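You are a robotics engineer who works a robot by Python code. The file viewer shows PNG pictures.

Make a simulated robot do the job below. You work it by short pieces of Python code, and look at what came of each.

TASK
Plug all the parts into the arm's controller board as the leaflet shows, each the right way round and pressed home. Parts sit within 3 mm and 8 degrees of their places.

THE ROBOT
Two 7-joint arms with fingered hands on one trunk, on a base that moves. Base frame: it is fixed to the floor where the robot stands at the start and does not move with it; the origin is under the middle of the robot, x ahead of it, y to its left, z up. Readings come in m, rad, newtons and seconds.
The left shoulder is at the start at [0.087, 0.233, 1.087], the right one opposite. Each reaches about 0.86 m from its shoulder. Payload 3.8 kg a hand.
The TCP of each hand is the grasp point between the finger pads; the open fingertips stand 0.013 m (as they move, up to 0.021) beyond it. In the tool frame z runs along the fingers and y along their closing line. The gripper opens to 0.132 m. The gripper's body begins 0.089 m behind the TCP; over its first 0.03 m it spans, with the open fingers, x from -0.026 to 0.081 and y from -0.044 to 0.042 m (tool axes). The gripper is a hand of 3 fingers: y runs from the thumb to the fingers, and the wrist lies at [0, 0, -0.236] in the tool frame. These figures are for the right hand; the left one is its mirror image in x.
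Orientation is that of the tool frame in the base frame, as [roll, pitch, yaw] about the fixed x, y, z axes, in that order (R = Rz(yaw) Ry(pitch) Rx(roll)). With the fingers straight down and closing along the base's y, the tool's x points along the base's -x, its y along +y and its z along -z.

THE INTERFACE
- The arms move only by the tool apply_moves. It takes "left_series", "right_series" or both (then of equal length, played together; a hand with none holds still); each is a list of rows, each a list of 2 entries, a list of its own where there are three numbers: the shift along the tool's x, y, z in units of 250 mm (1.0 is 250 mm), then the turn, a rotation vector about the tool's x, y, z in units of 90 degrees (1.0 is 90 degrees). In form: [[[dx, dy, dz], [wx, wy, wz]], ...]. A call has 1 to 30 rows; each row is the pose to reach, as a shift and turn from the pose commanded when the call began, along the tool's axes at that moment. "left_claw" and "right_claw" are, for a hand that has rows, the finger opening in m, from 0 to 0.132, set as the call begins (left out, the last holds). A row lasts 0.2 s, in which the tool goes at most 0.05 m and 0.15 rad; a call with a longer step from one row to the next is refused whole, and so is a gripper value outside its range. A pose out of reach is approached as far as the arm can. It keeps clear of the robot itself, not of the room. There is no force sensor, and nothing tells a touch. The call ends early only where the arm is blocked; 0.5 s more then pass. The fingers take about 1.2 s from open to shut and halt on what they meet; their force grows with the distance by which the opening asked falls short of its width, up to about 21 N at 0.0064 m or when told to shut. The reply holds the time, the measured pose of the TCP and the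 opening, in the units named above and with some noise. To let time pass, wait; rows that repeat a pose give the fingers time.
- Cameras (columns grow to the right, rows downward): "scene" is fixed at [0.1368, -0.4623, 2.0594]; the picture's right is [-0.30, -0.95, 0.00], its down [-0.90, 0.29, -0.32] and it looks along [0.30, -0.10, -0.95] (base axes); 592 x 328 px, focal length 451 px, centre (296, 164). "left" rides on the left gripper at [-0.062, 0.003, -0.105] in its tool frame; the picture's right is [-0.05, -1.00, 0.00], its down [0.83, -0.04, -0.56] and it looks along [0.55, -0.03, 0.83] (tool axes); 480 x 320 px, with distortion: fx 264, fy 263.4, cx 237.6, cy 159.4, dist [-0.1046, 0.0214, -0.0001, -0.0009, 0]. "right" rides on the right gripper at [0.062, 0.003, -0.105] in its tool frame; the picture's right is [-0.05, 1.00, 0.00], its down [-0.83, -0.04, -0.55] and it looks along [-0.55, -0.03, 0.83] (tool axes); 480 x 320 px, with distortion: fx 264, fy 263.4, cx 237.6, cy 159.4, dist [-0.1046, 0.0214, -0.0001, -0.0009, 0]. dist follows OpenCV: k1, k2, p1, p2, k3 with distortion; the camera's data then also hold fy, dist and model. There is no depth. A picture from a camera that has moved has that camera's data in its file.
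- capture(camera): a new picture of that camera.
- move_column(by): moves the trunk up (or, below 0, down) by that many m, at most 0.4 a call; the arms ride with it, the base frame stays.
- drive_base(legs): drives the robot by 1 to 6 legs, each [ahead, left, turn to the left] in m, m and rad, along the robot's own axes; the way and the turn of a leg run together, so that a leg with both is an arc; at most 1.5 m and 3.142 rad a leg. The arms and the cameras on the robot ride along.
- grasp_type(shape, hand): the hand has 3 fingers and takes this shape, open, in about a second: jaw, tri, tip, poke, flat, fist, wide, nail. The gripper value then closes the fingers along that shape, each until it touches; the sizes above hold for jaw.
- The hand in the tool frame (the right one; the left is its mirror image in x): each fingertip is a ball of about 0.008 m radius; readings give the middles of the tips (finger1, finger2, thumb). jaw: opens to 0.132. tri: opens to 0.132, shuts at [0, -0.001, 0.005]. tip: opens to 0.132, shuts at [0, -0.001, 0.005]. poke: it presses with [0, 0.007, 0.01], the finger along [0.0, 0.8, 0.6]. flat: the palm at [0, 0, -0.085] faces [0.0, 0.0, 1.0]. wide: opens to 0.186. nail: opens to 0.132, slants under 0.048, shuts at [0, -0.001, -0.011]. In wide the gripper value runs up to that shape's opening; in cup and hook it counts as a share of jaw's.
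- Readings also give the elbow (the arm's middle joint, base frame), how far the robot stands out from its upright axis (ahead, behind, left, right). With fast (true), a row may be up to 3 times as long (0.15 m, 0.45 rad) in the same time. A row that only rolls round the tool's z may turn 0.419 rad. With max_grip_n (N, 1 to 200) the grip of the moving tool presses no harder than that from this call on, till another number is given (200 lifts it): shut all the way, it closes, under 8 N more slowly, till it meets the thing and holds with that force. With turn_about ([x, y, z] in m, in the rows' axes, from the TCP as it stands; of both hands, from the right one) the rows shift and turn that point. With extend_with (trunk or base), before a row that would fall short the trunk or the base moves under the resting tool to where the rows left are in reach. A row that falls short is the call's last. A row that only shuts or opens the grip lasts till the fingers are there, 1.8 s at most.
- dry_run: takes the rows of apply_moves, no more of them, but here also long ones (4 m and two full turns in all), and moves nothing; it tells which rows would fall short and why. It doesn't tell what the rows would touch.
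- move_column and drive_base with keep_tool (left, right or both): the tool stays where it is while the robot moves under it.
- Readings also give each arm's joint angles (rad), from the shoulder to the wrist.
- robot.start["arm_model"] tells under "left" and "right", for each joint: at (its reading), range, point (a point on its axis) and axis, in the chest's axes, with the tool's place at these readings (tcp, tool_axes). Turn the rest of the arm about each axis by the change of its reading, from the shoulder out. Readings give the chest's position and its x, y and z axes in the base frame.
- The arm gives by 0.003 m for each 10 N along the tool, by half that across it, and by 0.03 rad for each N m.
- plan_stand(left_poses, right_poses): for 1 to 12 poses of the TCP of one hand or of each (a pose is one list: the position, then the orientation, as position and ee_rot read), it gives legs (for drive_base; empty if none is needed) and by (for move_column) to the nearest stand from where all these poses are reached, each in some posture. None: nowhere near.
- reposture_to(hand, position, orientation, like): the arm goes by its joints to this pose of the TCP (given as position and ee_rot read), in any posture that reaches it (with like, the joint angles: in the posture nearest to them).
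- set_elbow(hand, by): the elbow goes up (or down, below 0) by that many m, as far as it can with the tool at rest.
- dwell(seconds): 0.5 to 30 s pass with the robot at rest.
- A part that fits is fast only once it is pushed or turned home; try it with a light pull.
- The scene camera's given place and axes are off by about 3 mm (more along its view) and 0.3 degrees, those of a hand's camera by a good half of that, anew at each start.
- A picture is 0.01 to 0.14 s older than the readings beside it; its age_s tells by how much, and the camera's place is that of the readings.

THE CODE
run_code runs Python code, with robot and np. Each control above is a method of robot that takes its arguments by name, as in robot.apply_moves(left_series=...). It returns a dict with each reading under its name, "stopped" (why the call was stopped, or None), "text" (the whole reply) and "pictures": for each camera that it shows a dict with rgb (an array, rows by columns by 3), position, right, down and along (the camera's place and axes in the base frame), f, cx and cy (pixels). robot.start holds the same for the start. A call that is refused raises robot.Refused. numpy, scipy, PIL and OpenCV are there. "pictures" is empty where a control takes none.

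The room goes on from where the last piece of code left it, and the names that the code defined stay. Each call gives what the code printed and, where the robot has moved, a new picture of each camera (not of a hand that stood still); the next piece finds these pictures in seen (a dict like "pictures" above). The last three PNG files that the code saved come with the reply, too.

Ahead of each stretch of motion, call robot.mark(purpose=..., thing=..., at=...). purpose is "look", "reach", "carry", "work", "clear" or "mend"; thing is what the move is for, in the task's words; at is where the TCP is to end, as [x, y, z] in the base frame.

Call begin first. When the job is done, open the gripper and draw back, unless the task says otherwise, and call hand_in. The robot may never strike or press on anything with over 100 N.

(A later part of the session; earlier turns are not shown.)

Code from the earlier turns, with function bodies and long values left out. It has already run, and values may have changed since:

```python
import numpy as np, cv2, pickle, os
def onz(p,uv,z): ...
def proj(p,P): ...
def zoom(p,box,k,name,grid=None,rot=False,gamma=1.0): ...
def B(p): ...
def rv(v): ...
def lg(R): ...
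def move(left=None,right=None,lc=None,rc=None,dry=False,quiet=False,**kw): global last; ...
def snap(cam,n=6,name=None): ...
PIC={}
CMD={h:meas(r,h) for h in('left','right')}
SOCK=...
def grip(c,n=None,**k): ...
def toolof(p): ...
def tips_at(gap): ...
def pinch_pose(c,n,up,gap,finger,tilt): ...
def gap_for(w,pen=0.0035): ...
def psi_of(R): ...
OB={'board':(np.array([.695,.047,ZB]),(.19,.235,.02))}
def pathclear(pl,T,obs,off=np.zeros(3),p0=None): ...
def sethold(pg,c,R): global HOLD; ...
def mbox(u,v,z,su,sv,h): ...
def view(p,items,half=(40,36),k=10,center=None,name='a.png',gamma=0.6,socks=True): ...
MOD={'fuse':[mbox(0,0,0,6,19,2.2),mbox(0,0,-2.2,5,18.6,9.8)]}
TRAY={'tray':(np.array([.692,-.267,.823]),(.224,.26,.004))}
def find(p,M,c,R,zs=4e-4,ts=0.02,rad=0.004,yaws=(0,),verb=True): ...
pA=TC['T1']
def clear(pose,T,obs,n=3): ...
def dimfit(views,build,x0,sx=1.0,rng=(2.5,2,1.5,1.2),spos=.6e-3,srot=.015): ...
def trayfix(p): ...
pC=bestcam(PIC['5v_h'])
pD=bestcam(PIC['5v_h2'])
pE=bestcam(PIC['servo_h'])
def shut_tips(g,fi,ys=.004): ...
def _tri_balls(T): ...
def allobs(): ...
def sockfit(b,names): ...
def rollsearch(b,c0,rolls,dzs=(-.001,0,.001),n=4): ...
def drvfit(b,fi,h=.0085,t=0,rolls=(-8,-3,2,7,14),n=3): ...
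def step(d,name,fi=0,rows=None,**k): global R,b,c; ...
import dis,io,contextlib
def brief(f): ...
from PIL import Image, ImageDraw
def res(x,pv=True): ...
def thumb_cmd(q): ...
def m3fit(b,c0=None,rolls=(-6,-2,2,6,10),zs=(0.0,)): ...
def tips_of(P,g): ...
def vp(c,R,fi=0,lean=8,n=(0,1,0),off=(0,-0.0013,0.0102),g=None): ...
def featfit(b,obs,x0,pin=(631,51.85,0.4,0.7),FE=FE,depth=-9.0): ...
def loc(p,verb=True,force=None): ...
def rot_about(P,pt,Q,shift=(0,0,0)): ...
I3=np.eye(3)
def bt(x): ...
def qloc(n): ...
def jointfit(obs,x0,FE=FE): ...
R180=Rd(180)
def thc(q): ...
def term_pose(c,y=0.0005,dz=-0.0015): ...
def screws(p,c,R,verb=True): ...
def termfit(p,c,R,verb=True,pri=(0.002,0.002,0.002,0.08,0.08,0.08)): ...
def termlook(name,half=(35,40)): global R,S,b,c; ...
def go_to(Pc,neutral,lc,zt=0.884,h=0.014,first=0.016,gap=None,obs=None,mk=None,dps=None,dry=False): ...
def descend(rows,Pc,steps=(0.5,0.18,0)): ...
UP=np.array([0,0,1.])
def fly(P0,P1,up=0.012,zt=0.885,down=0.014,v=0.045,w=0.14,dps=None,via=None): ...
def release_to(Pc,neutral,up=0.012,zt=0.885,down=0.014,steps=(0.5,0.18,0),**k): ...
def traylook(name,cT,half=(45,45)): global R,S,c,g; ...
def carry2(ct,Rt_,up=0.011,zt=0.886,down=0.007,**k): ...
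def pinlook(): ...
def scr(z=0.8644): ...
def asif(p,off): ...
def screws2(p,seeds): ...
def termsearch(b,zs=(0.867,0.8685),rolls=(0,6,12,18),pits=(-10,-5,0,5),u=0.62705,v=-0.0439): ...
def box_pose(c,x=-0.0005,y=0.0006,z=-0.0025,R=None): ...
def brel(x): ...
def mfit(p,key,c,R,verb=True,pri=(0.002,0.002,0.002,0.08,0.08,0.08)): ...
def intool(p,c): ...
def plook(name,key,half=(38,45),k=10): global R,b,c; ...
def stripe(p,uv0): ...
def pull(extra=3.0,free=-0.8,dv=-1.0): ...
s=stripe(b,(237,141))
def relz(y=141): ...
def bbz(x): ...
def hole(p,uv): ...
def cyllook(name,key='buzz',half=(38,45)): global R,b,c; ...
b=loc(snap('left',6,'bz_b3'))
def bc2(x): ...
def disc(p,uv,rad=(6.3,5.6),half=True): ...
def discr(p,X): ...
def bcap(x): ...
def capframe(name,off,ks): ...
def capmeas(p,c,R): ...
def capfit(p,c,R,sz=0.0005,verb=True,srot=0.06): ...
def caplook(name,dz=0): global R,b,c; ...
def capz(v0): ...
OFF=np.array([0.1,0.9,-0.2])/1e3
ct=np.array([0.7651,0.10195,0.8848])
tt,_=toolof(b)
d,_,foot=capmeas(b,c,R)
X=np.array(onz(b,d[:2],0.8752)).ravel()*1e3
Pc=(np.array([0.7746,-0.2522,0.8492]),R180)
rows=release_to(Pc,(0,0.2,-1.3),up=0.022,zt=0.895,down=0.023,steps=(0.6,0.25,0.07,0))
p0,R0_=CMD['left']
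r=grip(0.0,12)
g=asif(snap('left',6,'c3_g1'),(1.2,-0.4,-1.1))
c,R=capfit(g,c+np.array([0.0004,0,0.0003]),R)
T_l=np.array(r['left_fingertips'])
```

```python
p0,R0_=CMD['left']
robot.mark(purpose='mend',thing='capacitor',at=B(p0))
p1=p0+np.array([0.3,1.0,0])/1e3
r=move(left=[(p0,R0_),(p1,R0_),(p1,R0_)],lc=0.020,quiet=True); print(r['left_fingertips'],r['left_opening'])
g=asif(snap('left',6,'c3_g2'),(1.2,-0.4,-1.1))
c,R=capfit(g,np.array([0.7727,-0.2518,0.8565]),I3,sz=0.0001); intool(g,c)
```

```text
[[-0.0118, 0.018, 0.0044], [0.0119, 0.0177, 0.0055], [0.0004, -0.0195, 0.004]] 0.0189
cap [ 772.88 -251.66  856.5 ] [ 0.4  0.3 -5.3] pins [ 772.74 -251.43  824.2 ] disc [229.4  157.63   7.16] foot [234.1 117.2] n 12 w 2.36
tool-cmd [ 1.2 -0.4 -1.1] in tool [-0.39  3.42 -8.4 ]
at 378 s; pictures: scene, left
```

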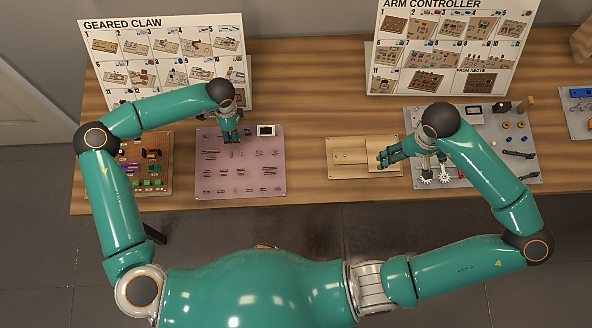

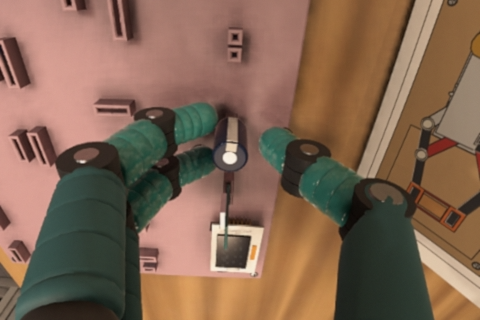

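```python
r=grip(0.0,12)
g=asif(snap('left',6,'c3_g3'),(1.2,-0.4,-1.1))
c,R=capfit(g,c+np.array([0.0003,0,0.0003]),R); intool(g,c)
view(g,[(MOD['cap'],c,R,(255,0,0))],half=(40,45),k=8,name='c.png',socks=False,center=c-UP*0.012)
T_l=np.array(r['left_fingertips'])
assert abs(T_l[0,1]-T_l[1,1])<0.0025
sethold(g,c,R); TRAY.pop('C3',None)
OFF=np.array([-0.1,1.3,0.0])/1e3
ct=np.array([0.7651,0.06595,0.8848])
rows=carry2(ct,I3,zt=0.888,down=0.006)
print(pathclear(rows[1:],tips_at(0.024),allobs(),off=OFF,p0=rows[0]))
robot.mark(purpose='carry',thing='capacitor',at=B(rows[-1][0]-np.array([0,0,0.010])))
r=move(left=rows,quiet=True); print(r['stopped'],r['left_fingertips'])
caplook('c3_b0'); sockfit(b,['C3']); sockfit(b,['radio'])
```

```text
t 379.0 stopped None chest [0.1855, -0.3914, 1.0769]
left T [ 0.7761 -0.2508  0.8499] err mm [1.  0.9 0.7] rot err deg [-0.    0.03  0.07] open 0.007 q [2.18, 0.869, -1.681, 1.606, -1.323, 1.299, 1.143]
tips [[-0.0124, 0.0123, 0.0048], [0.0118, 0.011, 0.0045], [-0.0002, -0.0098, 0.0038]]
cap [ 772.03 -252.    856.78] [ 0.7 -1.  -6.8] pins [ 772.59 -251.67  824.48] disc [227.37 158.53   7.25] foot [233.9 118.1] n 8 w 2.37
tool-cmd [ 1.2 -0.4 -1.1] in tool [-0.05  4.27 -8.68]
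box (188, 99) k 8
((9.0, 'cC2_b', 'f1'), (9.0, 'cC2_b', 'f1'))
None [[-0.0124, 0.0123, 0.0048], [0.0118, 0.011, 0.0045], [-0.0002, -0.0098, 0.0038]]
cell 1 1 0.067 0.085 -> kept 0 0 | tool-cmd [-0.31  0.6  -0.84]
part [764.85  65.23 883.94] [ 0.2 -0.3  0. ]
cap [764.5   65.13 883.92] [ 1.5 -0.8 -2.3] pins [764.97  65.97 851.64] disc [226.54 158.58   7.28] foot [234.3 117.5] n 8 w 2.38
box (191, 99) k 10
['C3'] [ 0.15  1.   -0.  ]
['radio'] [0.44 0.15 0.  ]
at 382 s; pictures: scene, left, c.png, a.png
```

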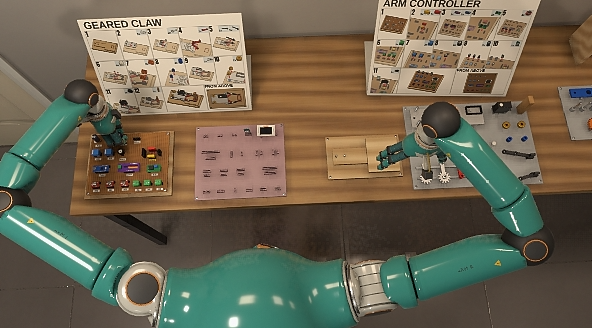

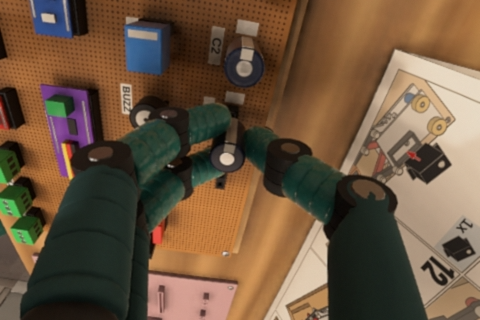

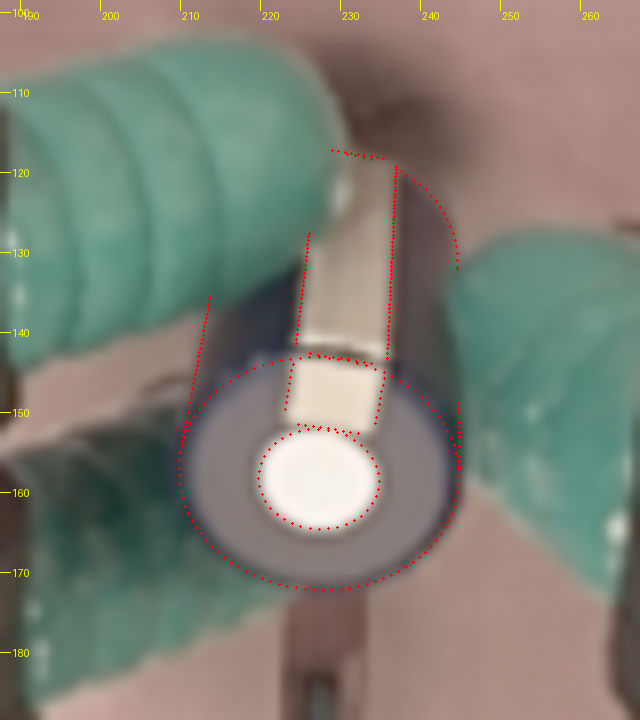

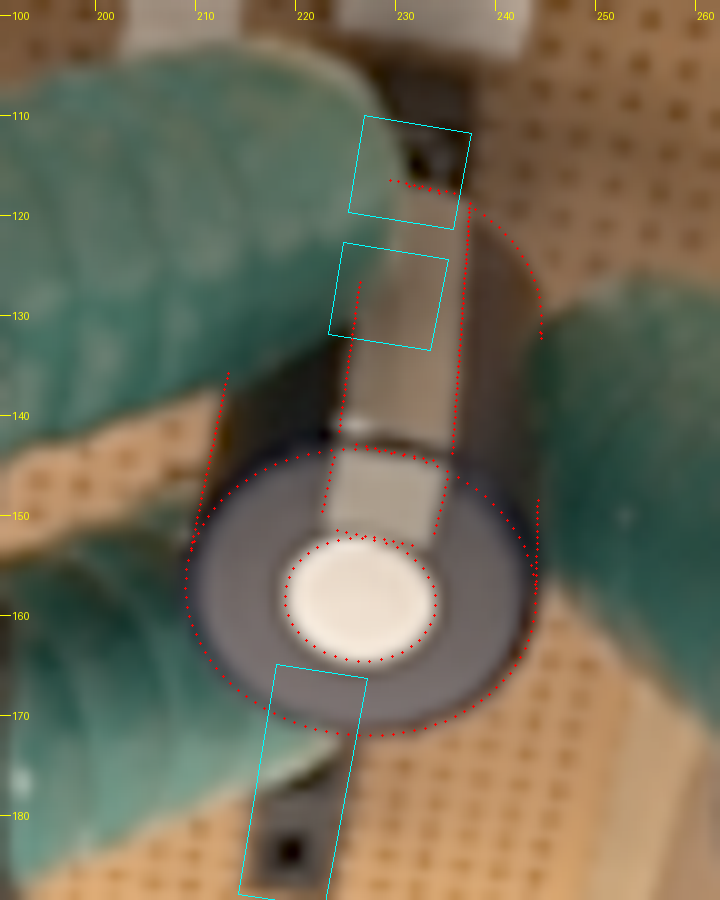

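```python
sethold(b,c,R)
tt,Rt=toolof(b); p0,R0_=CMD['left']; pin=c+R@np.array([0,0,-0.0323])+(p0-tt)
p0,R0_=rot_about((p0,R0_),pin,rv(np.radians([-0.8,0.6,2.0])))
robot.mark(purpose='work',thing='capacitor',at=B(p0-np.array([0,0,0.0095])))
rows=[(p0+np.array(d)/1e3,R0_) for d in [(0.1,0.1,-1.2),(0.1,0.2,-3.2),(0.1,0.35,-5.4),(0.15,0.5,-7.5)]]
r=move(left=rows,quiet=True); print(r['left_fingertips'])
caplook('c3_b1',0.6)
if c[2]<0.8806 and np.linalg.norm(lg(R))<0.07:
    p0,R0_=CMD['left']; du=np.clip(765.1-c[0]*1e3,-0.8,0.8); dv=np.clip(66.0-c[1]*1e3,-0.8,0.8)*0.7
    rows=[(p0+np.array(d)/1e3,R0_) for d in [(du*0.7,dv+0.1,-3.7),(du,dv+0.35,-7.4),(du,dv+0.55,-11.2)]]
    r=move(left=rows,lc=0.0,max_grip_n=15,quiet=True); print(r['left_fingertips'])
    caplook('c3_b2',1.5); capz(0)
```

```text
[[-0.0124, 0.0123, 0.0048], [0.0118, 0.011, 0.0045], [-0.0002, -0.0098, 0.0038]]
cell 1 1 0.046 0.063 -> kept 0 0 | tool-cmd [-0.05  0.19  2.13]
part [765.3   65.64 879.42] [ 0.8 -0.  -0.1]
cap [765.37  65.66 880.01] [ 1.4  1.1 -1. ] pins [764.78  66.45 847.73] disc [226.63 159.38   7.34] foot [233.9 117.5] n 9 w 2.36
box (192, 99) k 10
[[-0.0119, 0.0112, 0.0039], [0.0118, 0.0108, 0.0038], [0.0, -0.009, 0.0028]]
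cell 1 1 0.052 0.069 -> kept 0 0 | tool-cmd [ 0.41 -0.13  6.87]
part [765.47  66.12 872.95] [ 0.7 -0.2 -0.1]
cap [765.41  65.86 874.41] [ 1.6  0.7 -0.6] pins [765.02  66.78 842.13] disc [226.09 160.98   7.38] foot [233.6 118.6] n 8 w 2.35
box (191, 100) k 10
disc at 875.2 [765.37  66.27 875.2 ] foot at 850.4 [765.97  66.73 850.4 ]
at 384 s; pictures: scene, left, a.png
```

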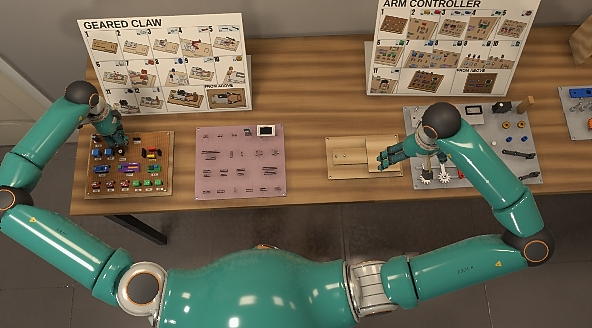

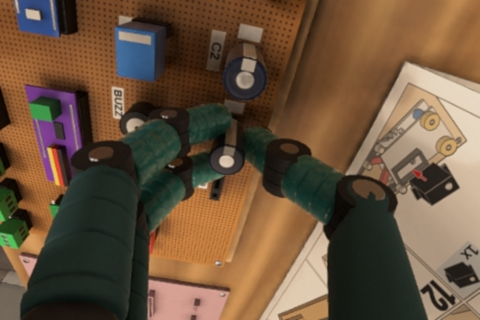

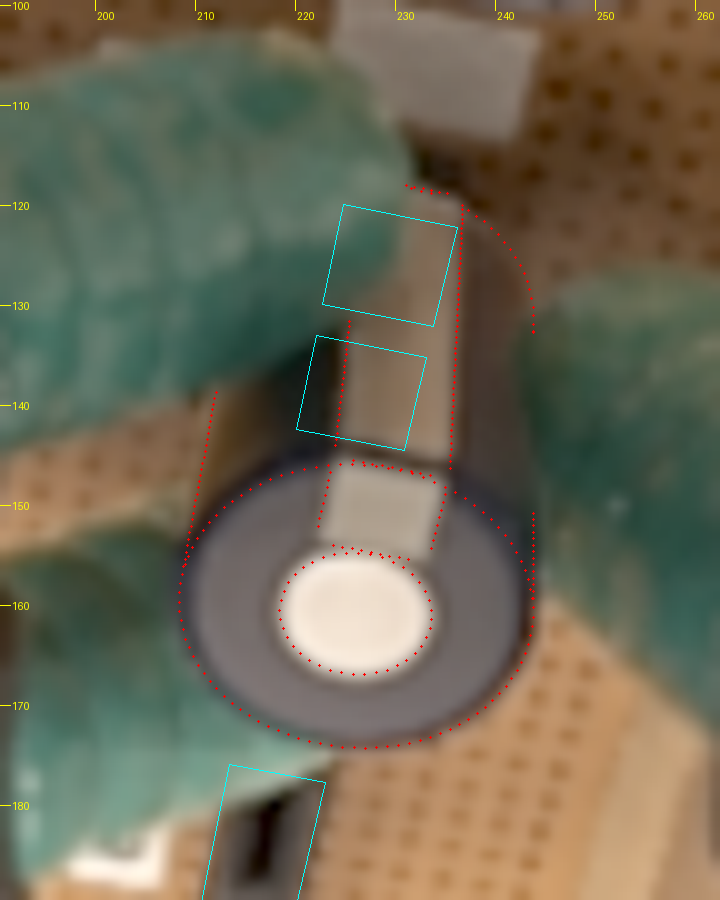

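```python
r=pull(3.0,-0.5,-1.0)
caplook('c3_b3',0); d,_,foot=capmeas(b,c,R); X=np.array(onz(b,d[:2],0.8752)).ravel()*1e3; print(X)
OB['cC3']=(np.array([0.7651,0.06595,0.875]),np.array([0.0156,0.0156,0.025]))
print(MOD['radio'],TRAY['radio0'],TRAY['radio1'],TRAY['hradio'])
def crop(p,X,half,k,gamma=0.6):
    uv=proj(p,np.array([X]))[0]; x,y=int(uv[0]),int(uv[1])
    return zoom(p,(x-half[0],y-half[1],x+half[0],y+half[1]),k,'tmp.png',grid=10,gamma=gamma)
gk=asif(PIC['k1_g0'],(1.0,-0.1,-2.1)); gkh=trayfix(PIC['k1_h'])
ims=[crop(p,[0.772,-0.291,0.848],(45,45),6) for p in (gk,gkh,pA,pC,pD,pE)]
W=Image.new('RGB',(1620,1080))
for i,im in enumerate(ims): W.paste(im,((i%3)*540,(i//3)*540))
W.save('a.png')
ims=[crop(qloc(n),[0.765,0.0275,0.848],(22,28),12,0.5) for n in ('k2_b2','c2_b0','m2_a')]
W=Image.new('RGB',(1584,672))
for i,im in enumerate(ims): W.paste(im,(i*528,0))
W.save('b.png')
```

```text
cell 1 1 0.045 0.066 -> kept 0 0 | tool-cmd [ 0.03  0.98 -1.93]
part [765.13  66.22 874.54] [ 0.8  0.1 -0.1]
cap [765.13  66.17 874.53] [ 0.9  0.4 -0.9] pins [764.93  66.68 842.23] disc [226.53 158.65   7.33] foot [234.4 117.6] n 8 w 2.38
box (192, 98) k 10
[765.1011  66.497  875.2   ]
[('box', array([0., 0., 0.]), array([0.0016, 0.0158, 0.036 ])), ('box', array([-0.0022,  0.    , -0.0119]), array([0.0028, 0.0119, 0.016 ]))] (array([ 0.772 , -0.291 ,  0.8671]), array([0.0016, 0.0158, 0.036 ]), array([[1., 0., 0.],
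       [0., 1., 0.],
       [0., 0., 1.]])) (array([ 0.7698, -0.291 ,  0.8552]), array([0.0028, 0.0119, 0.016 ]), array([[1., 0., 0.],
       [0., 1., 0.],
       [0., 0., 1.]])) (array([ 0.772 , -0.291 ,  0.8313]), array([0.0055, 0.0183, 0.0083]))
at 385 s; pictures: scene, a.png, tmp.png, b.png
```

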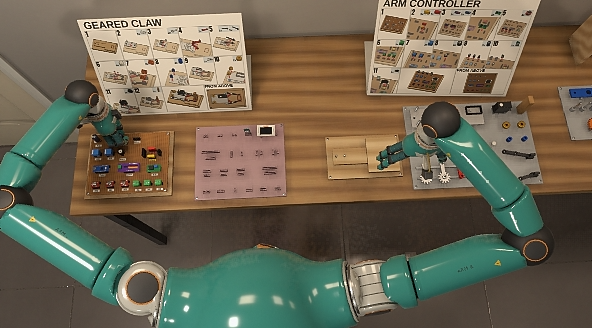

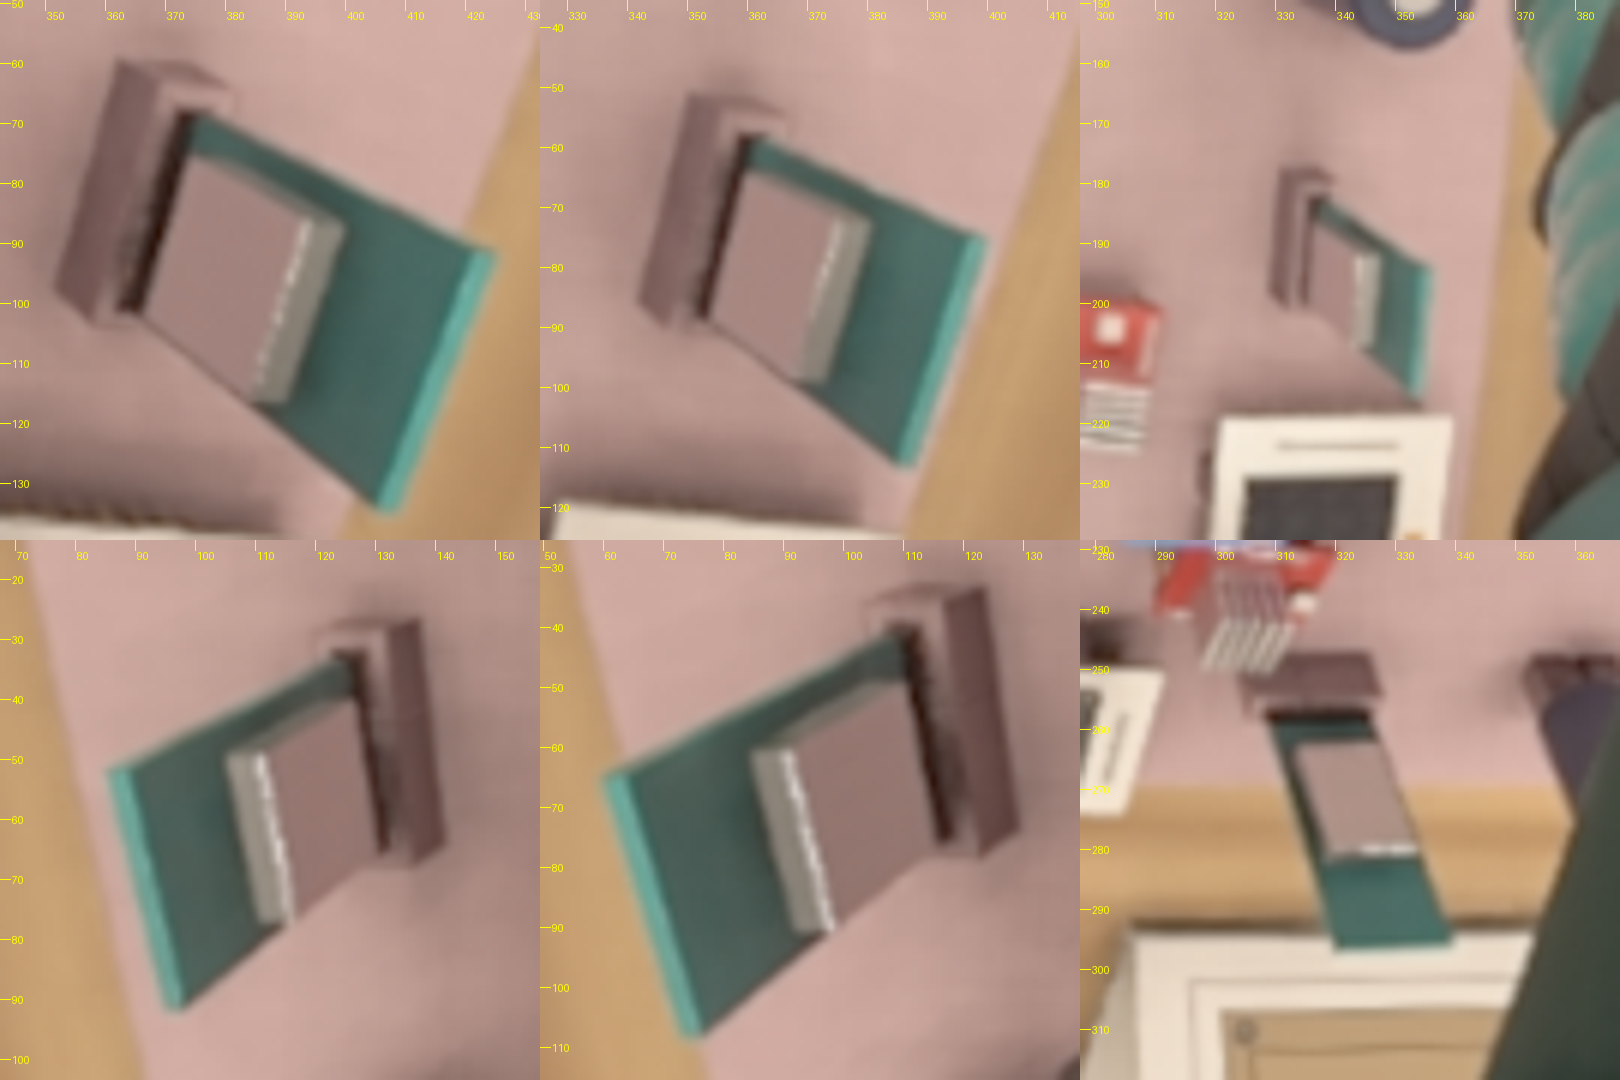

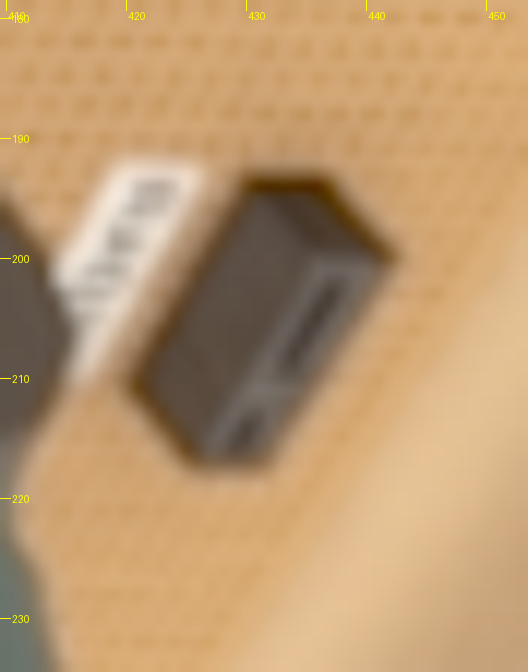

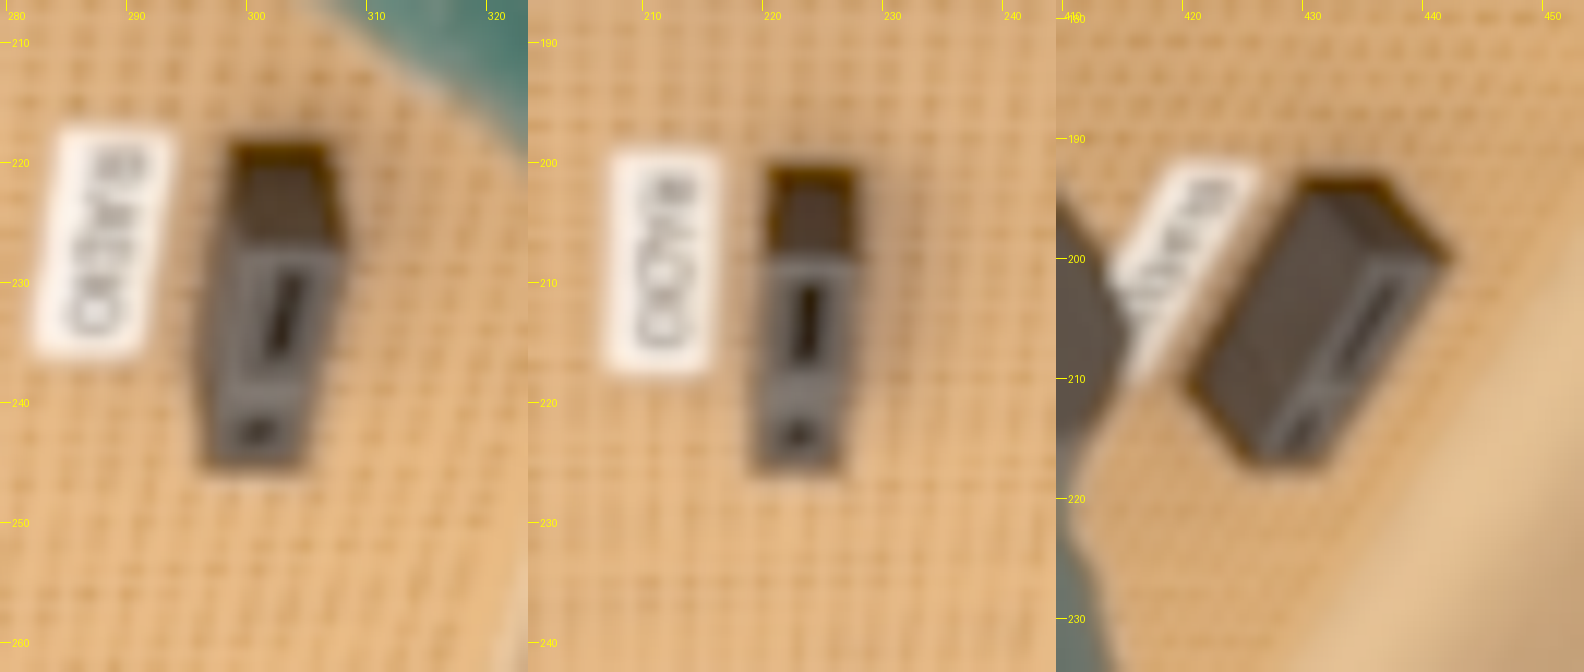

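```python
def brad(x): return [mbox(0,0,0,x[0],x[1],x[2]),mbox(-x[0]/2-x[3]/2,0,-x[4],x[3],x[5],x[6])]
views=[]
for p in (gk,gkh,pA,pC,pD,pE):
    with contextlib.redirect_stdout(io.StringIO()): cc,RR=find(p,MOD['radio'],np.array([0.772,-0.291,0.8671]),I3)[:2]
    views.append((p,cc,I3))
M_,ps_=dimfit(views,brad,[1.6,15.8,34,2.8,11.9,11.9,16])
view(gk,[(M_,*ps_[0],(255,0,0))],half=(45,45),k=10,name='a.png',socks=False,center=np.array([0.772,-0.291,0.848]))
gR=gap_for(0.0158); print(gR,gap_for(0.0158,pen=0.0))
def rad_pose(c,R=I3,h=0.016,lean=3,g=None): return pinch_pose(np.array(c)+R@np.array([0,0,-h]),R@np.array([0,1.,0]),R[:,2],g or 0.0272,0,lean)
for h in (0.013,0.016,0.019):
    Ps=rad_pose([0.7651,0.0277,0.8855],h=h); Pt=rad_pose([0.7722,-0.291,0.8671],h=h)
    print(h,round(psi_of(Ps[1]),1),tips_of(Ps,0.0256),clear(Ps,shut_tips(0.0256,0),OB),clear(Ps,tips_at(0.037),OB),clear(Pt,tips_at(0.038),TRAY))
```

```text
dims [1.35, 15.43, 33.38, 2.91, 12.08, 11.82, 15.8]
   [ 771.88 -290.96  867.  ] [-0.8  0.1  0.3]
   [ 772.28 -291.02  866.87] [-0.6  0.2  0.2]
   [ 772.41 -291.32  867.08] [-0.2 -0.   0. ]
   [ 772.08 -290.93  866.93] [-0.6 -0.1  0.2]
   [ 772.09 -291.31  866.92] [-0.8  0.1  0.3]
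   [ 771.47 -291.35  866.98] [-0.3 -0.2  0. ]
box (343, 50) k 10
0.025629865391765132 0.029448938860339263
0.013 113.7 [[765.4, 41.8, 872.5], [743.5, 32.2, 873.2], [764.8, 13.6, 872.5]] [(3.9, 'cC3', 'f1'), (12.2, 'radio0', 'f1'), (18.8, 'C31', 'f1')] [(0.3, 'cC3', 'f1'), (15.2, 'radio0', 'f1'), (15.3, 'C31', 'f1')] [(2.9, 'radio0', 'th'), (5.1, 'radio1', 'th'), (9.7, 'oled', 'th')]
0.016 113.7 [[765.4, 41.8, 869.5], [743.5, 32.2, 870.2], [764.8, 13.6, 869.5]] [(2.3, 'cC3', 'f1'), (9.4, 'radio0', 'f1'), (16.8, 'board', 'f1')] [(-1.2, 'cC3', 'f1'), (12.6, 'radio0', 'th'), (13.1, 'C31', 'f1')] [(2.9, 'radio0', 'th'), (5.1, 'radio1', 'th'), (6.7, 'oled', 'th')]
0.019 113.7 [[765.4, 41.8, 866.5], [743.5, 32.2, 867.2], [764.8, 13.6, 866.5]] [(0.2, 'cC3', 'f1'), (6.7, 'radio0', 'f1'), (13.8, 'board', 'f1')] [(-2.8, 'cC3', 'f1'), (9.9, 'radio0', 'th'), (11.3, 'C31', 'f1')] [(2.9, 'radio0', 'th'), (3.8, 'oled', 'th'), (5.1, 'radio1', 'th')]
at 385 s; pictures: a.png
```

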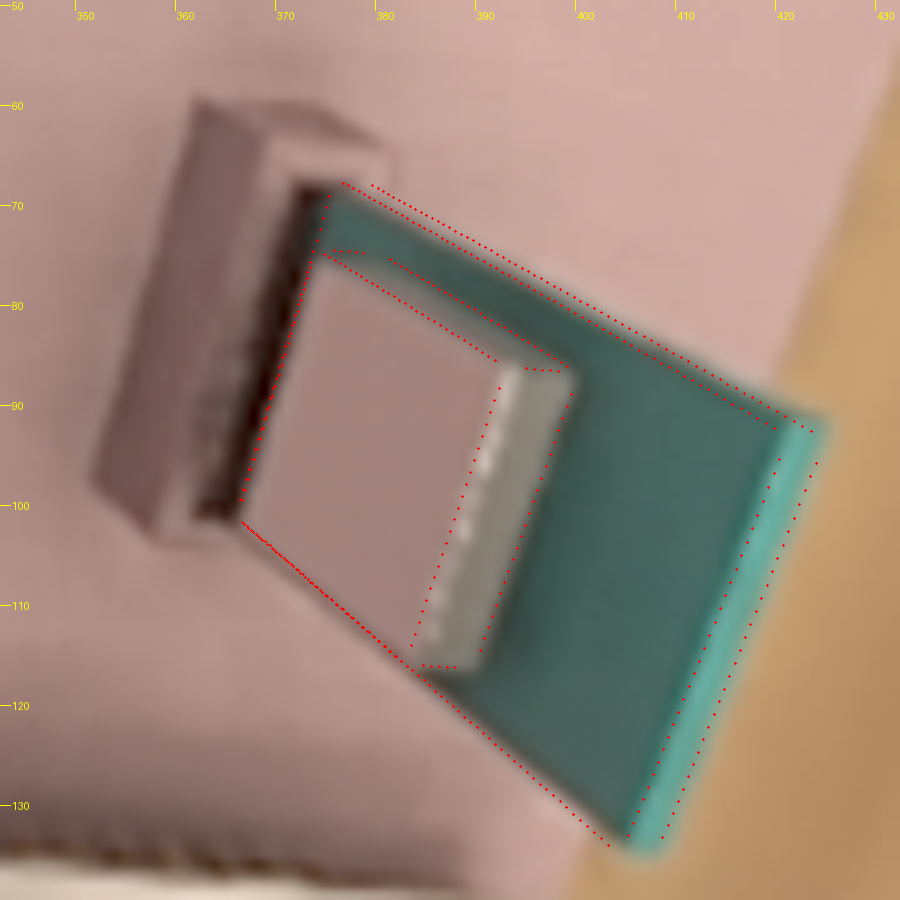

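```python
np.set_printoptions(precision=4,suppress=True)
for k in ['radio','oled']:
    print(k,[(m[0],np.round(m[1]*1e3,1).tolist(),np.round(m[2]*1e3,1).tolist()) for m in MOD[k]])
for k in ['radio0','radio1','hradio','oled','oledS','h5a','h5b']: print(k,np.round(TRAY[k][0]*1e3,1),np.round(TRAY[k][1]*1e3,1))
for k in ['radio0','oled0','oled1','cC1','cC2','cC3','cbuzz','k1','k2','Fyel','Fred','5V','5Vt','5Vi','cpu','usb','servo','t1','t2','t3']: print(k,np.round(OB[k][0]*1e3,1),np.round(OB[k][1]*1e3,1))
print(SOCK['radio'],SOCK['oled'])
print([(m[0],np.round(m[1]*1e3,1).tolist(),np.round(m[2]*1e3,1).tolist()) for m in M_])
print(list(PIC.keys())[:60])
s=robot.capture(camera='scene')['pictures']['scene']
from PIL import Image
Image.fromarray(s['rgb']).resize((1184,656),Image.LANCZOS).save('s.png')
```

```text
radio [('box', [0.0, 0.0, 0.0], [1.6, 15.8, 36.0]), ('box', [-2.2, 0.0, -11.9], [2.8, 11.9, 16.0])]
oled [('box', [0.0, 0.0, 0.0], [34.3, 52.2, 1.6]), ('box', [-1.8, 0.0, 1.4], [22.7, 35.4, 1.4])]
radio0 [ 772.  -291.   867.1] [ 1.6 15.8 36. ]
radio1 [ 769.8 -291.   855.2] [ 2.8 11.9 16. ]
hradio [ 772.  -291.   831.3] [ 5.5 18.3  8.3]
oled [ 776.9 -343.3  833.7] [34.5 52.5 11. ]
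oledS [ 775.1 -343.3  835.1] [22.7 35.4  2. ]
h5a [ 712.  -242.3  831.3] [18.5  5.5  8.3]
h5b [ 712.  -272.1  831.3] [12.5  5.5  8.3]
Traceback (most recent call last):
  File "code310", line 5, in <module>
    for k in ['radio0','oled0','oled1','cC1','cC2','cC3','cbuzz','k1','k2','Fyel','Fred','5V','5Vt','5Vi','cpu','usb','servo','t1','t2','t3']: print(k,np.round(OB[k][0]*1e3,1),np.round(OB[k][1]*1e3,1))
                                                                                                                                                                                         ~~~~~~~~^~~~
TypeError: can't multiply sequence by non-int of type 'float'
at 385 s; pictures: none, as the robot has not moved
```

```python
A_=np.array
for k in ['radio0','oled0','oled1','cC1','cC2','cC3','cbuzz','k1','k2','Fyel','Fred','5V','5Vt','5Vi','cpu','usb','servo','t1','t2','t3','m10','m20','m30']: print(k,np.round(A_(OB[k][0])*1e3,1),np.round(A_(OB[k][1])*1e3,1))
print(SOCK['radio'],SOCK['oled'])
print([(m[0],np.round(m[1]*1e3,1).tolist(),np.round(m[2]*1e3,1).tolist()) for m in M_])
print(list(PIC.keys())[:60])
s=robot.capture(camera='scene')['pictures']['scene']
from PIL import Image
Image.fromarray(s['rgb']).resize((1184,656),Image.LANCZOS).save('s.png')
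Image.fromarray(PIC['c3_b3']['rgb'].astype(np.uint8)).resize((1440,960),Image.LANCZOS).save('a.png')
Image.fromarray(PIC['c3_g0']['rgb'].astype(np.uint8)).resize((1440,960),Image.LANCZOS).save('b.png')
```

```text
radio0 [764.8  27.5 850. ] [ 5.5 18.3  8.5]
oled0 [716.9   2.1 864.3] [22.   5.5 22.8]
oled1 [716.9 -41.9 864.3] [14.   5.5 22.8]
cC1 [765.1 138.  875. ] [15.6 15.6 25. ]
cC2 [765.1 102.  875. ] [15.6 15.6 25. ]
cC3 [765.1  65.9 875. ] [15.6 15.6 25. ]
cbuzz [722.9  66.2 862.2] [16.6 16.6 12.2]
k1 [723.1 135.9 865.4] [15.  18.6 15.4]
k2 [723.1 100.  865.4] [15.  18.6 15.4]
Fyel [705.9 -19.9 862. ] [ 6. 19. 12.]
Fred [727.7 -19.9 862. ] [ 6. 19. 12.]
5V [671.2 -27.9 854.1] [21. 38. 12.]
5Vt [674.2 -35.9 864.1] [ 4.7  9.  10. ]
5Vi [671.2 -21.9 861.1] [12. 12.  7.]
cpu [677.3 119.9 854.1] [18.  43.2 12. ]
usb [677.3 137.8 857.9] [7.6 9.  4. ]
servo [677.2  43.1 854.1] [25. 60. 12.]
t1 [627.1  16.1 863.6] [13.6 15.6 13.6]
t2 [627.1 -13.9 863.6] [13.6 15.6 13.6]
t3 [627.1 -43.9 863.6] [13.6 15.6 13.6]
m10 [631.2 131.8 853.7] [15.3 20.4  1.6]
m20 [631.   91.8 853.6] [15.3 20.4  1.6]
m30 [631.   51.8 853.4] [15.3 20.4  1.6]
[(764.8, 27.5, 5.5, 18.3)] [(716.9, 2.1, 22, 5.5), (716.9, -41.9, 14, 5.5)]
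[('box', [0.0, 0.0, 0.0], [1.4, 15.4, 33.4]), ('box', [-2.1, 0.0, -12.1], [2.9, 11.8, 15.8])]
['S0', 'R0', 'L1', 'R1', 'A1', 'A2', 'T1', 'A3', 'B1', 'B2', 'red_h', 'yel_o', 'yel_g', 'yel_b', 'yel_b2', 'yel_b3', 'yel_b4', 'yel_b5', 'yel_b6', 'yel_b7', 'yel_b8', 'yel_b9', 'yel_b10', 'yel_b11', 'yel_b12', 'yel_b13', 'yel_b14', 'yel_b15', 'yel_b16', 'yel_b17', 'yel_b18', 'red_h2', 'red_g', 'red_b', 'red_b2', 'red_b3', 'red_b4', 'red_b5', 'servo_h', 'servo_g', 'servo_g2', 'servo_g3', 'servo_u', 'servo_u2', 'servo_u3', 'servo_u4', 'servo_u5', 'servo_h2', 'servo_b', 'servo_b2', 'servo_b3', 'sv_now', 'sv_p2', 'sv_p3', 'sv_pull', 'sv_free', 'sv_top', 'cpu_h', 'cpu_g', 'cpu_g2']
at 385 s; pictures: s.png, a.png, b.png
```

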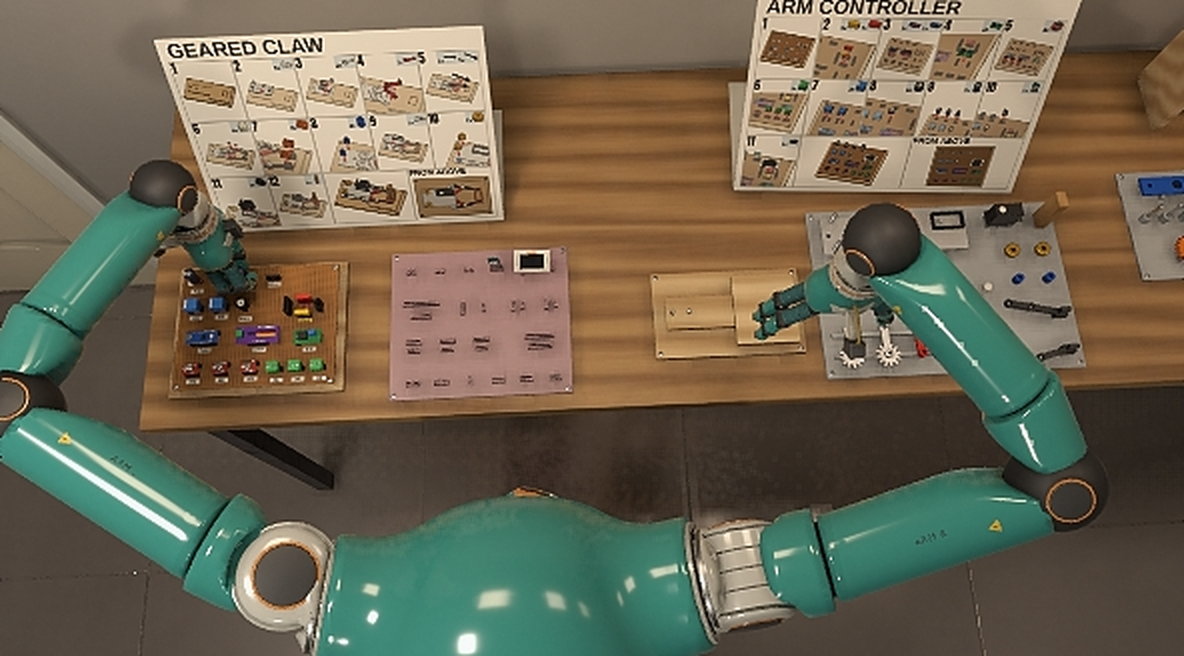

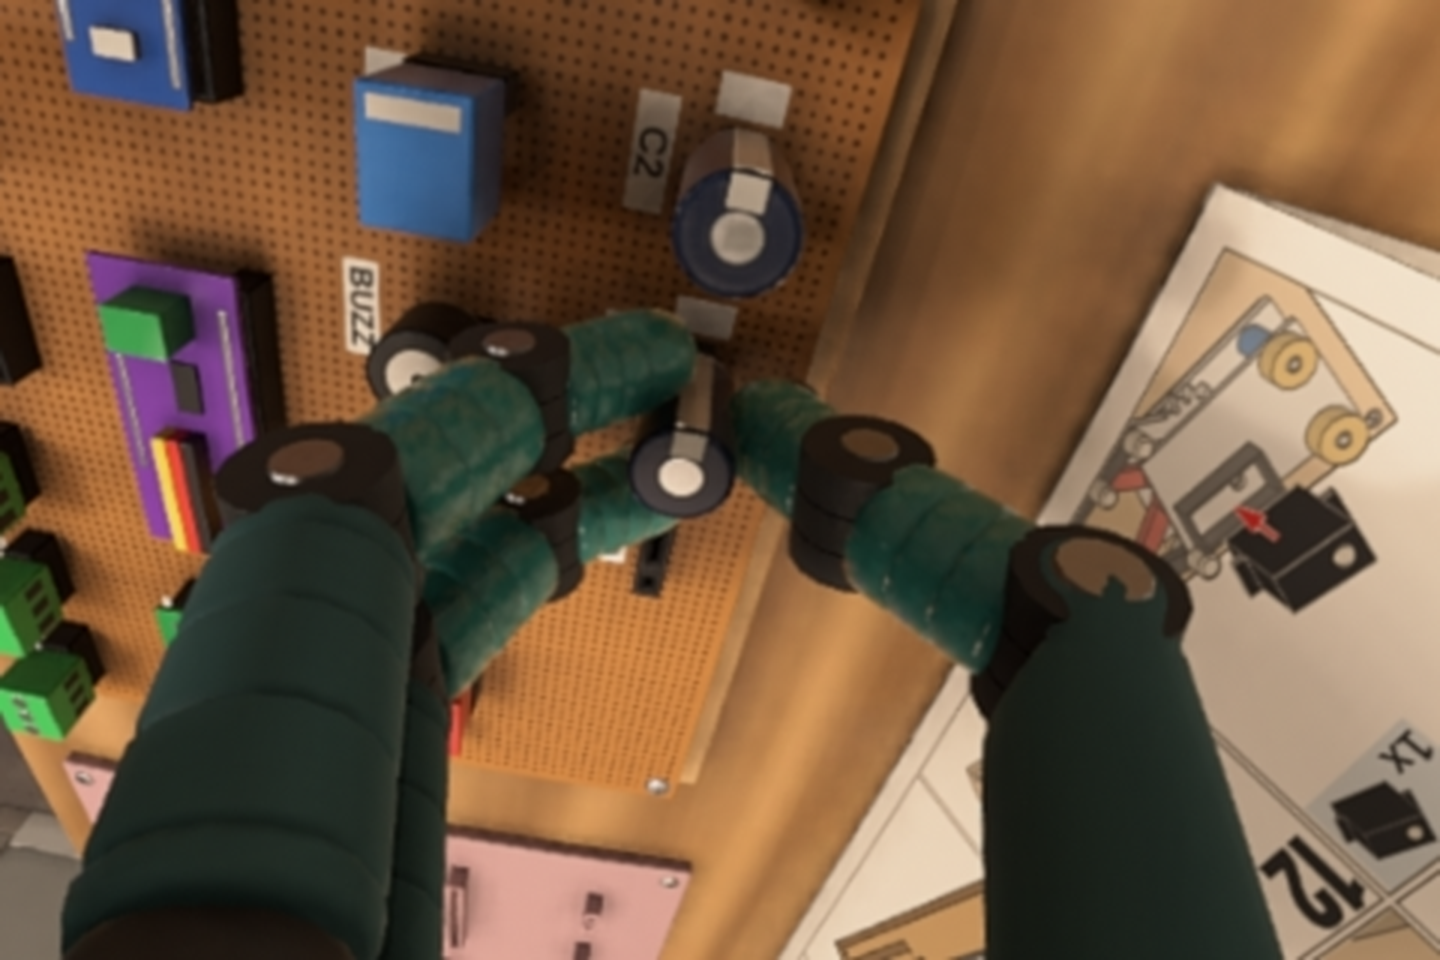

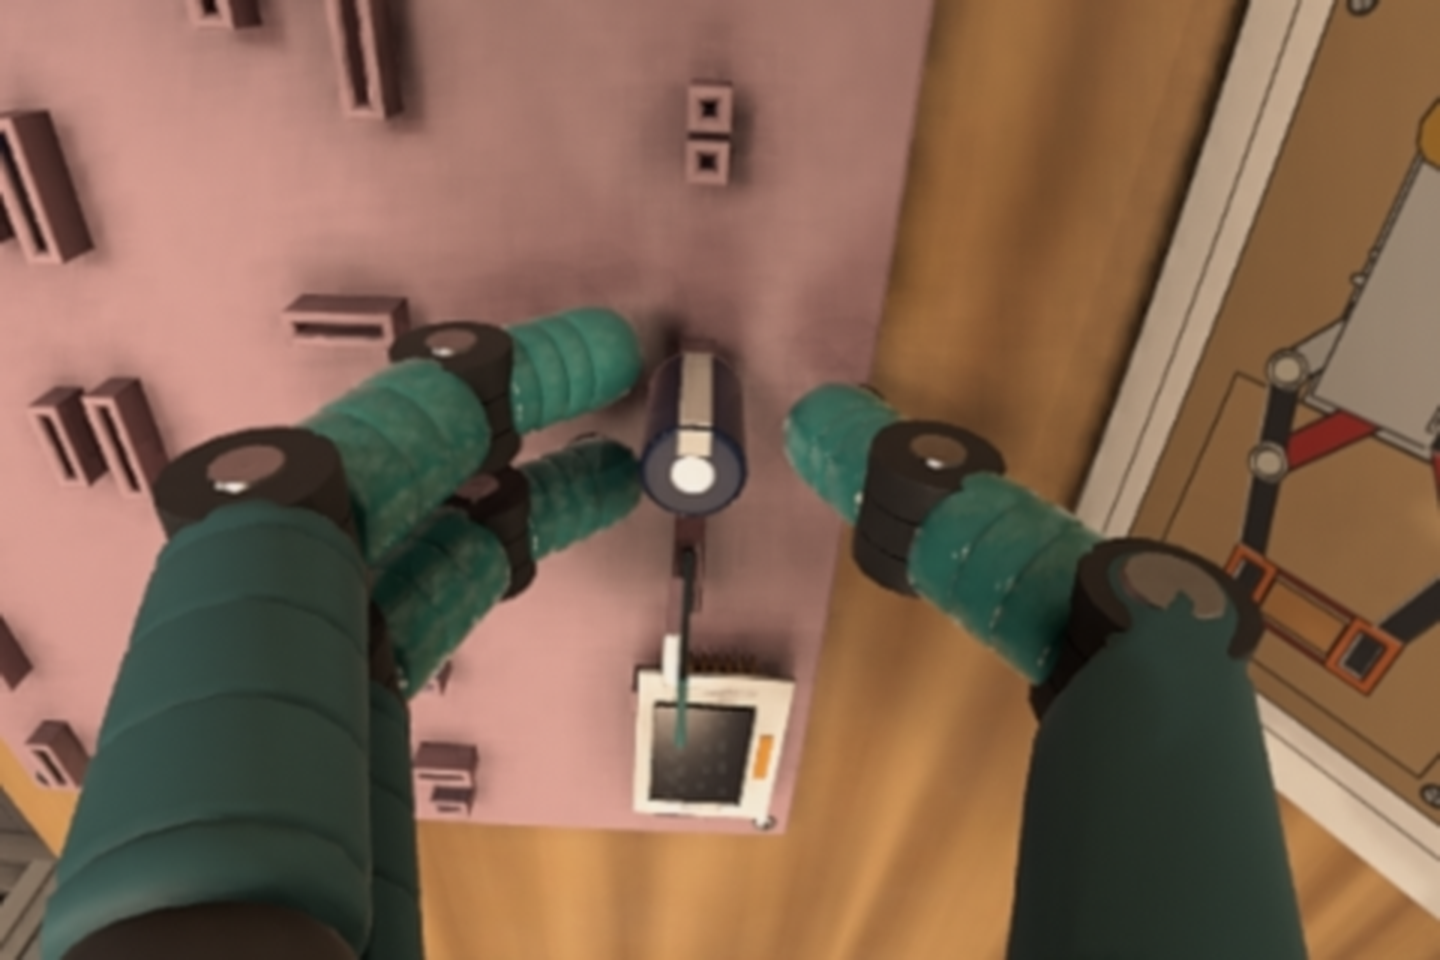

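```python
MOD['radio']=[mbox(0,0,0,1.6,15.8,33.5),mbox(-2.2,0,-12.0,2.8,11.9,15.9)]
print([(m[0],np.round(m[1]*1e3,1).tolist(),np.round(m[2]*1e3,1).tolist()) for m in MOD['radio']])
cR=np.array([772.1,-291.1,867.0])/1e3
PR=rad_pose(cR,I3,0.0135,3)
print(np.round(PR[0]*1e3,1),psi_of(PR[1]),np.round(PR[1],3))
for g in (0.0272,0.033,0.038): print(g,tips_of(PR,g),clear(PR,tips_at(g),allobs()))
offT=np.array([1.2,-0.4,-1.1])/1e3
Pc=(PR[0]-offT,PR[1])
rows=release_to(Pc,(0,0.2,-1.4),up=0.022,zt=0.900,down=0.030,steps=(0.62,0.3,0.1,0),v=0.042,w=0.135)
for p in rows: print(np.round(p[0]*1e3,1),round(psi_of(p[1]),1),clear((p[0]+[0.0005,0,-0.001],p[1]),tips_at(0.038),allobs(),1))
r=move(left=rows,lc=0.021,dry=True)
```

```text
[('box', [0.0, 0.0, 0.0], [1.6, 15.8, 33.5]), ('box', [-2.2, 0.0, -12.0], [2.8, 11.9, 15.9])]
[ 766.4 -292.7  858. ] 113.7 [[-0.915 -0.401 -0.052]
 [-0.403  0.914  0.044]
 [ 0.03   0.061 -0.998]]
0.0272 [[772.1, -276.2, 853.5], [750.1, -285.9, 854.2], [772.1, -306.0, 853.5]] [(-2.0, 'radio0', 'th'), (-0.0, 'radio1', 'th'), (11.1, 'oled', 'th')]
0.033 [[770.9, -273.6, 853.7], [749.0, -283.2, 854.4], [773.3, -308.6, 853.3]] [(0.6, 'radio0', 'th'), (2.8, 'radio1', 'th'), (9.7, 'oled', 'th')]
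0.038 [[769.9, -271.3, 853.8], [748.0, -281.0, 854.6], [774.3, -310.9, 853.2]] [(3.0, 'radio0', 'th'), (5.2, 'radio1', 'th'), (9.1, 'oled', 'th')]
[769.4  66.  866.3] -171.1 [(-1.2, 'cC3_b', 'f1')]
[769.4  66.  874. ] -171.1 [(-1.2, 'cC3_b', 'f1')]
[769.4  66.  888.3] -171.1 [(2.2, 'cC3_b', 'f1')]
[769.4  60.  894.1] -172.9 [(6.6, 'cC3_b', 'f1')]
[769.1  39.5 900. ] -179.0 [(10.7, 'cC3_b', 'f1')]
[768.8  10.7 900. ] 173.1 [(28.8, 'oled0_b', 'f2')]
[768.4 -25.2 900. ] 165.2 [(27.9, 'Fred_b', 'f2')]
[767.9 -62.9 900. ] 157.3 [(35.8, 'oled1_b', 'f1')]
[ 767.5 -100.6  900. ] 149.4 [(42.6, 'board_b', 'f1')]
[ 767.  -138.3  900. ] 141.5 [(58.3, 'hpl', 'f2')]
[ 766.6 -176.   900. ] 133.6 [(56.0, 'hpl', 'f2')]
[ 766.1 -213.6  900. ] 125.7 [(50.4, 'radio0', 'th')]
[ 765.7 -250.6  901.8] 118.9 [(20.9, 'radio0', 'th')]
[ 765.3 -280.8  903.3] 114.7 [(20.2, 'radio0', 'th')]
[ 765.2 -291.1  894.4] 113.7 [(14.8, 'radio0', 'th')]
[ 765.2 -292.3  889.1] 113.7 [(10.8, 'radio0', 'th')]
[ 765.2 -292.3  877.7] 113.7 [(3.5, 'radio0', 'th')]
[ 765.2 -292.3  868.1] 113.7 [(2.5, 'radio0', 'th')]
[ 765.2 -292.3  862.1] 113.7 [(2.5, 'radio0', 'th')]
[ 765.2 -292.3  859.1] 113.7 [(2.5, 'radio0', 'th')]
20 rows; every row is in reach
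left fingertips at the last pose, as now bent (base frame): [[0.672, -0.469, 0.854], [0.648, -0.473, 0.855], [0.663, -0.49, 0.855]]
at 385 s; pictures: scene
```

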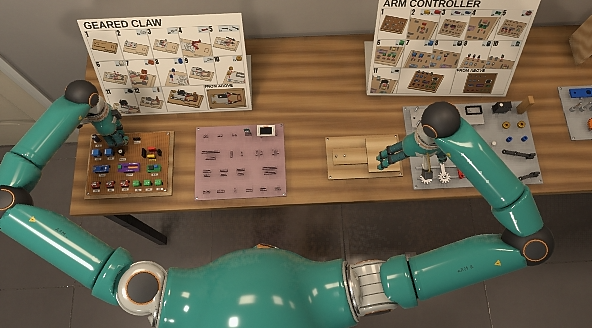

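```python
cS=np.array([765.05,27.7,885.5])/1e3
PS=rad_pose(cS,I3,0.0135,3)
print([clear(PS,tips_at(g),allobs(),2) for g in (0.0272,0.033,0.036)])
test=[rows[5],rows[9],rows[-1],(PR[0]+[0,0,.05],PR[1]),(PS[0]+[0,0,.035],PS[1]),(PS[0]+[0,0,-.01],PS[1])]
r=move(left=test,dry=True)
rows=release_to(Pc,(0,0.2,-1.4),up=0.022,zt=0.900,down=0.027,steps=(),v=0.042,w=0.135)
for p in rows[-5:]: print(np.round(p[0]*1e3,1),round(psi_of(p[1]),1),clear((p[0]+[0.0005,0,-0.001],p[1]),tips_at(0.039),allobs(),1))
```

```text
[[(2.9, 'cC3_b', 'f1'), (12.0, 'radio0_b', 'f1')], [(0.9, 'cC3_b', 'f1'), (13.5, 'radio0_b', 'f1')], [(-0.2, 'cC3_b', 'f1'), (14.5, 'radio0_b', 'f1')]]
6 rows; every row is in reach
left fingertips at the last pose, as now bent (base frame): [[0.749, -0.16, 0.863], [0.726, -0.164, 0.863], [0.74, -0.182, 0.863]]
[ 766.1 -213.4  900. ] 125.8 [(50.3, 'radio0', 'th')]
[ 765.7 -250.4  901. ] 118.9 [(20.1, 'radio0', 'th')]
[ 765.3 -280.7  900.9] 114.7 [(17.8, 'radio0', 'th')]
[ 765.2 -291.1  891.3] 113.7 [(12.3, 'radio0', 'th')]
[ 765.2 -292.3  886.1] 113.7 [(8.8, 'radio0', 'th')]
at 385 s; pictures: scene
```

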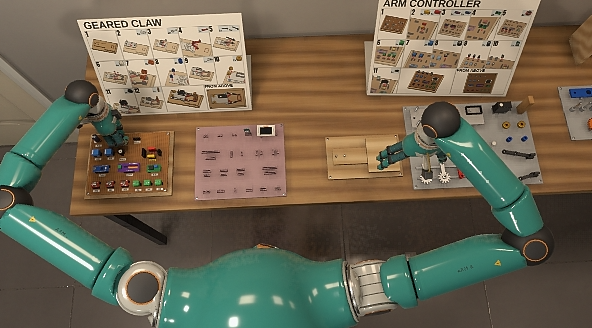

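```python
robot.mark(purpose='reach',thing='radio module',at=B(PR[0]))
r=move(left=rows,lc=0.022)
b=snap('left',6,'ra_h')
try:
    q=trayfix(b); tt,Rt=toolof(q); print('tool-cmd',np.round((tt-b['cmd'][0])*1e3,2))
except Exception as e: print(e)
q0=asif(b,(1.2,-0.4,-1.1))
view(q0,[(MOD['radio'],cR,I3,(255,0,0))],half=(60,60),k=7,name='a.png',socks=False)
```

```text
t 388.9 stopped None chest [0.1868, -0.3913, 1.0752]
left T [ 0.7643 -0.2907  0.8857] err mm [-0.9  1.6 -0.4] rot err deg [0.38 0.21 0.03] open 0.0209 q [2.21, 0.747, -1.573, 1.491, -1.271, 1.48, 0.021]
tool-cmd [-0.18  0.03 -0.71]
box (182, 56) k 7
at 389 s; pictures: scene, left, a.png
```

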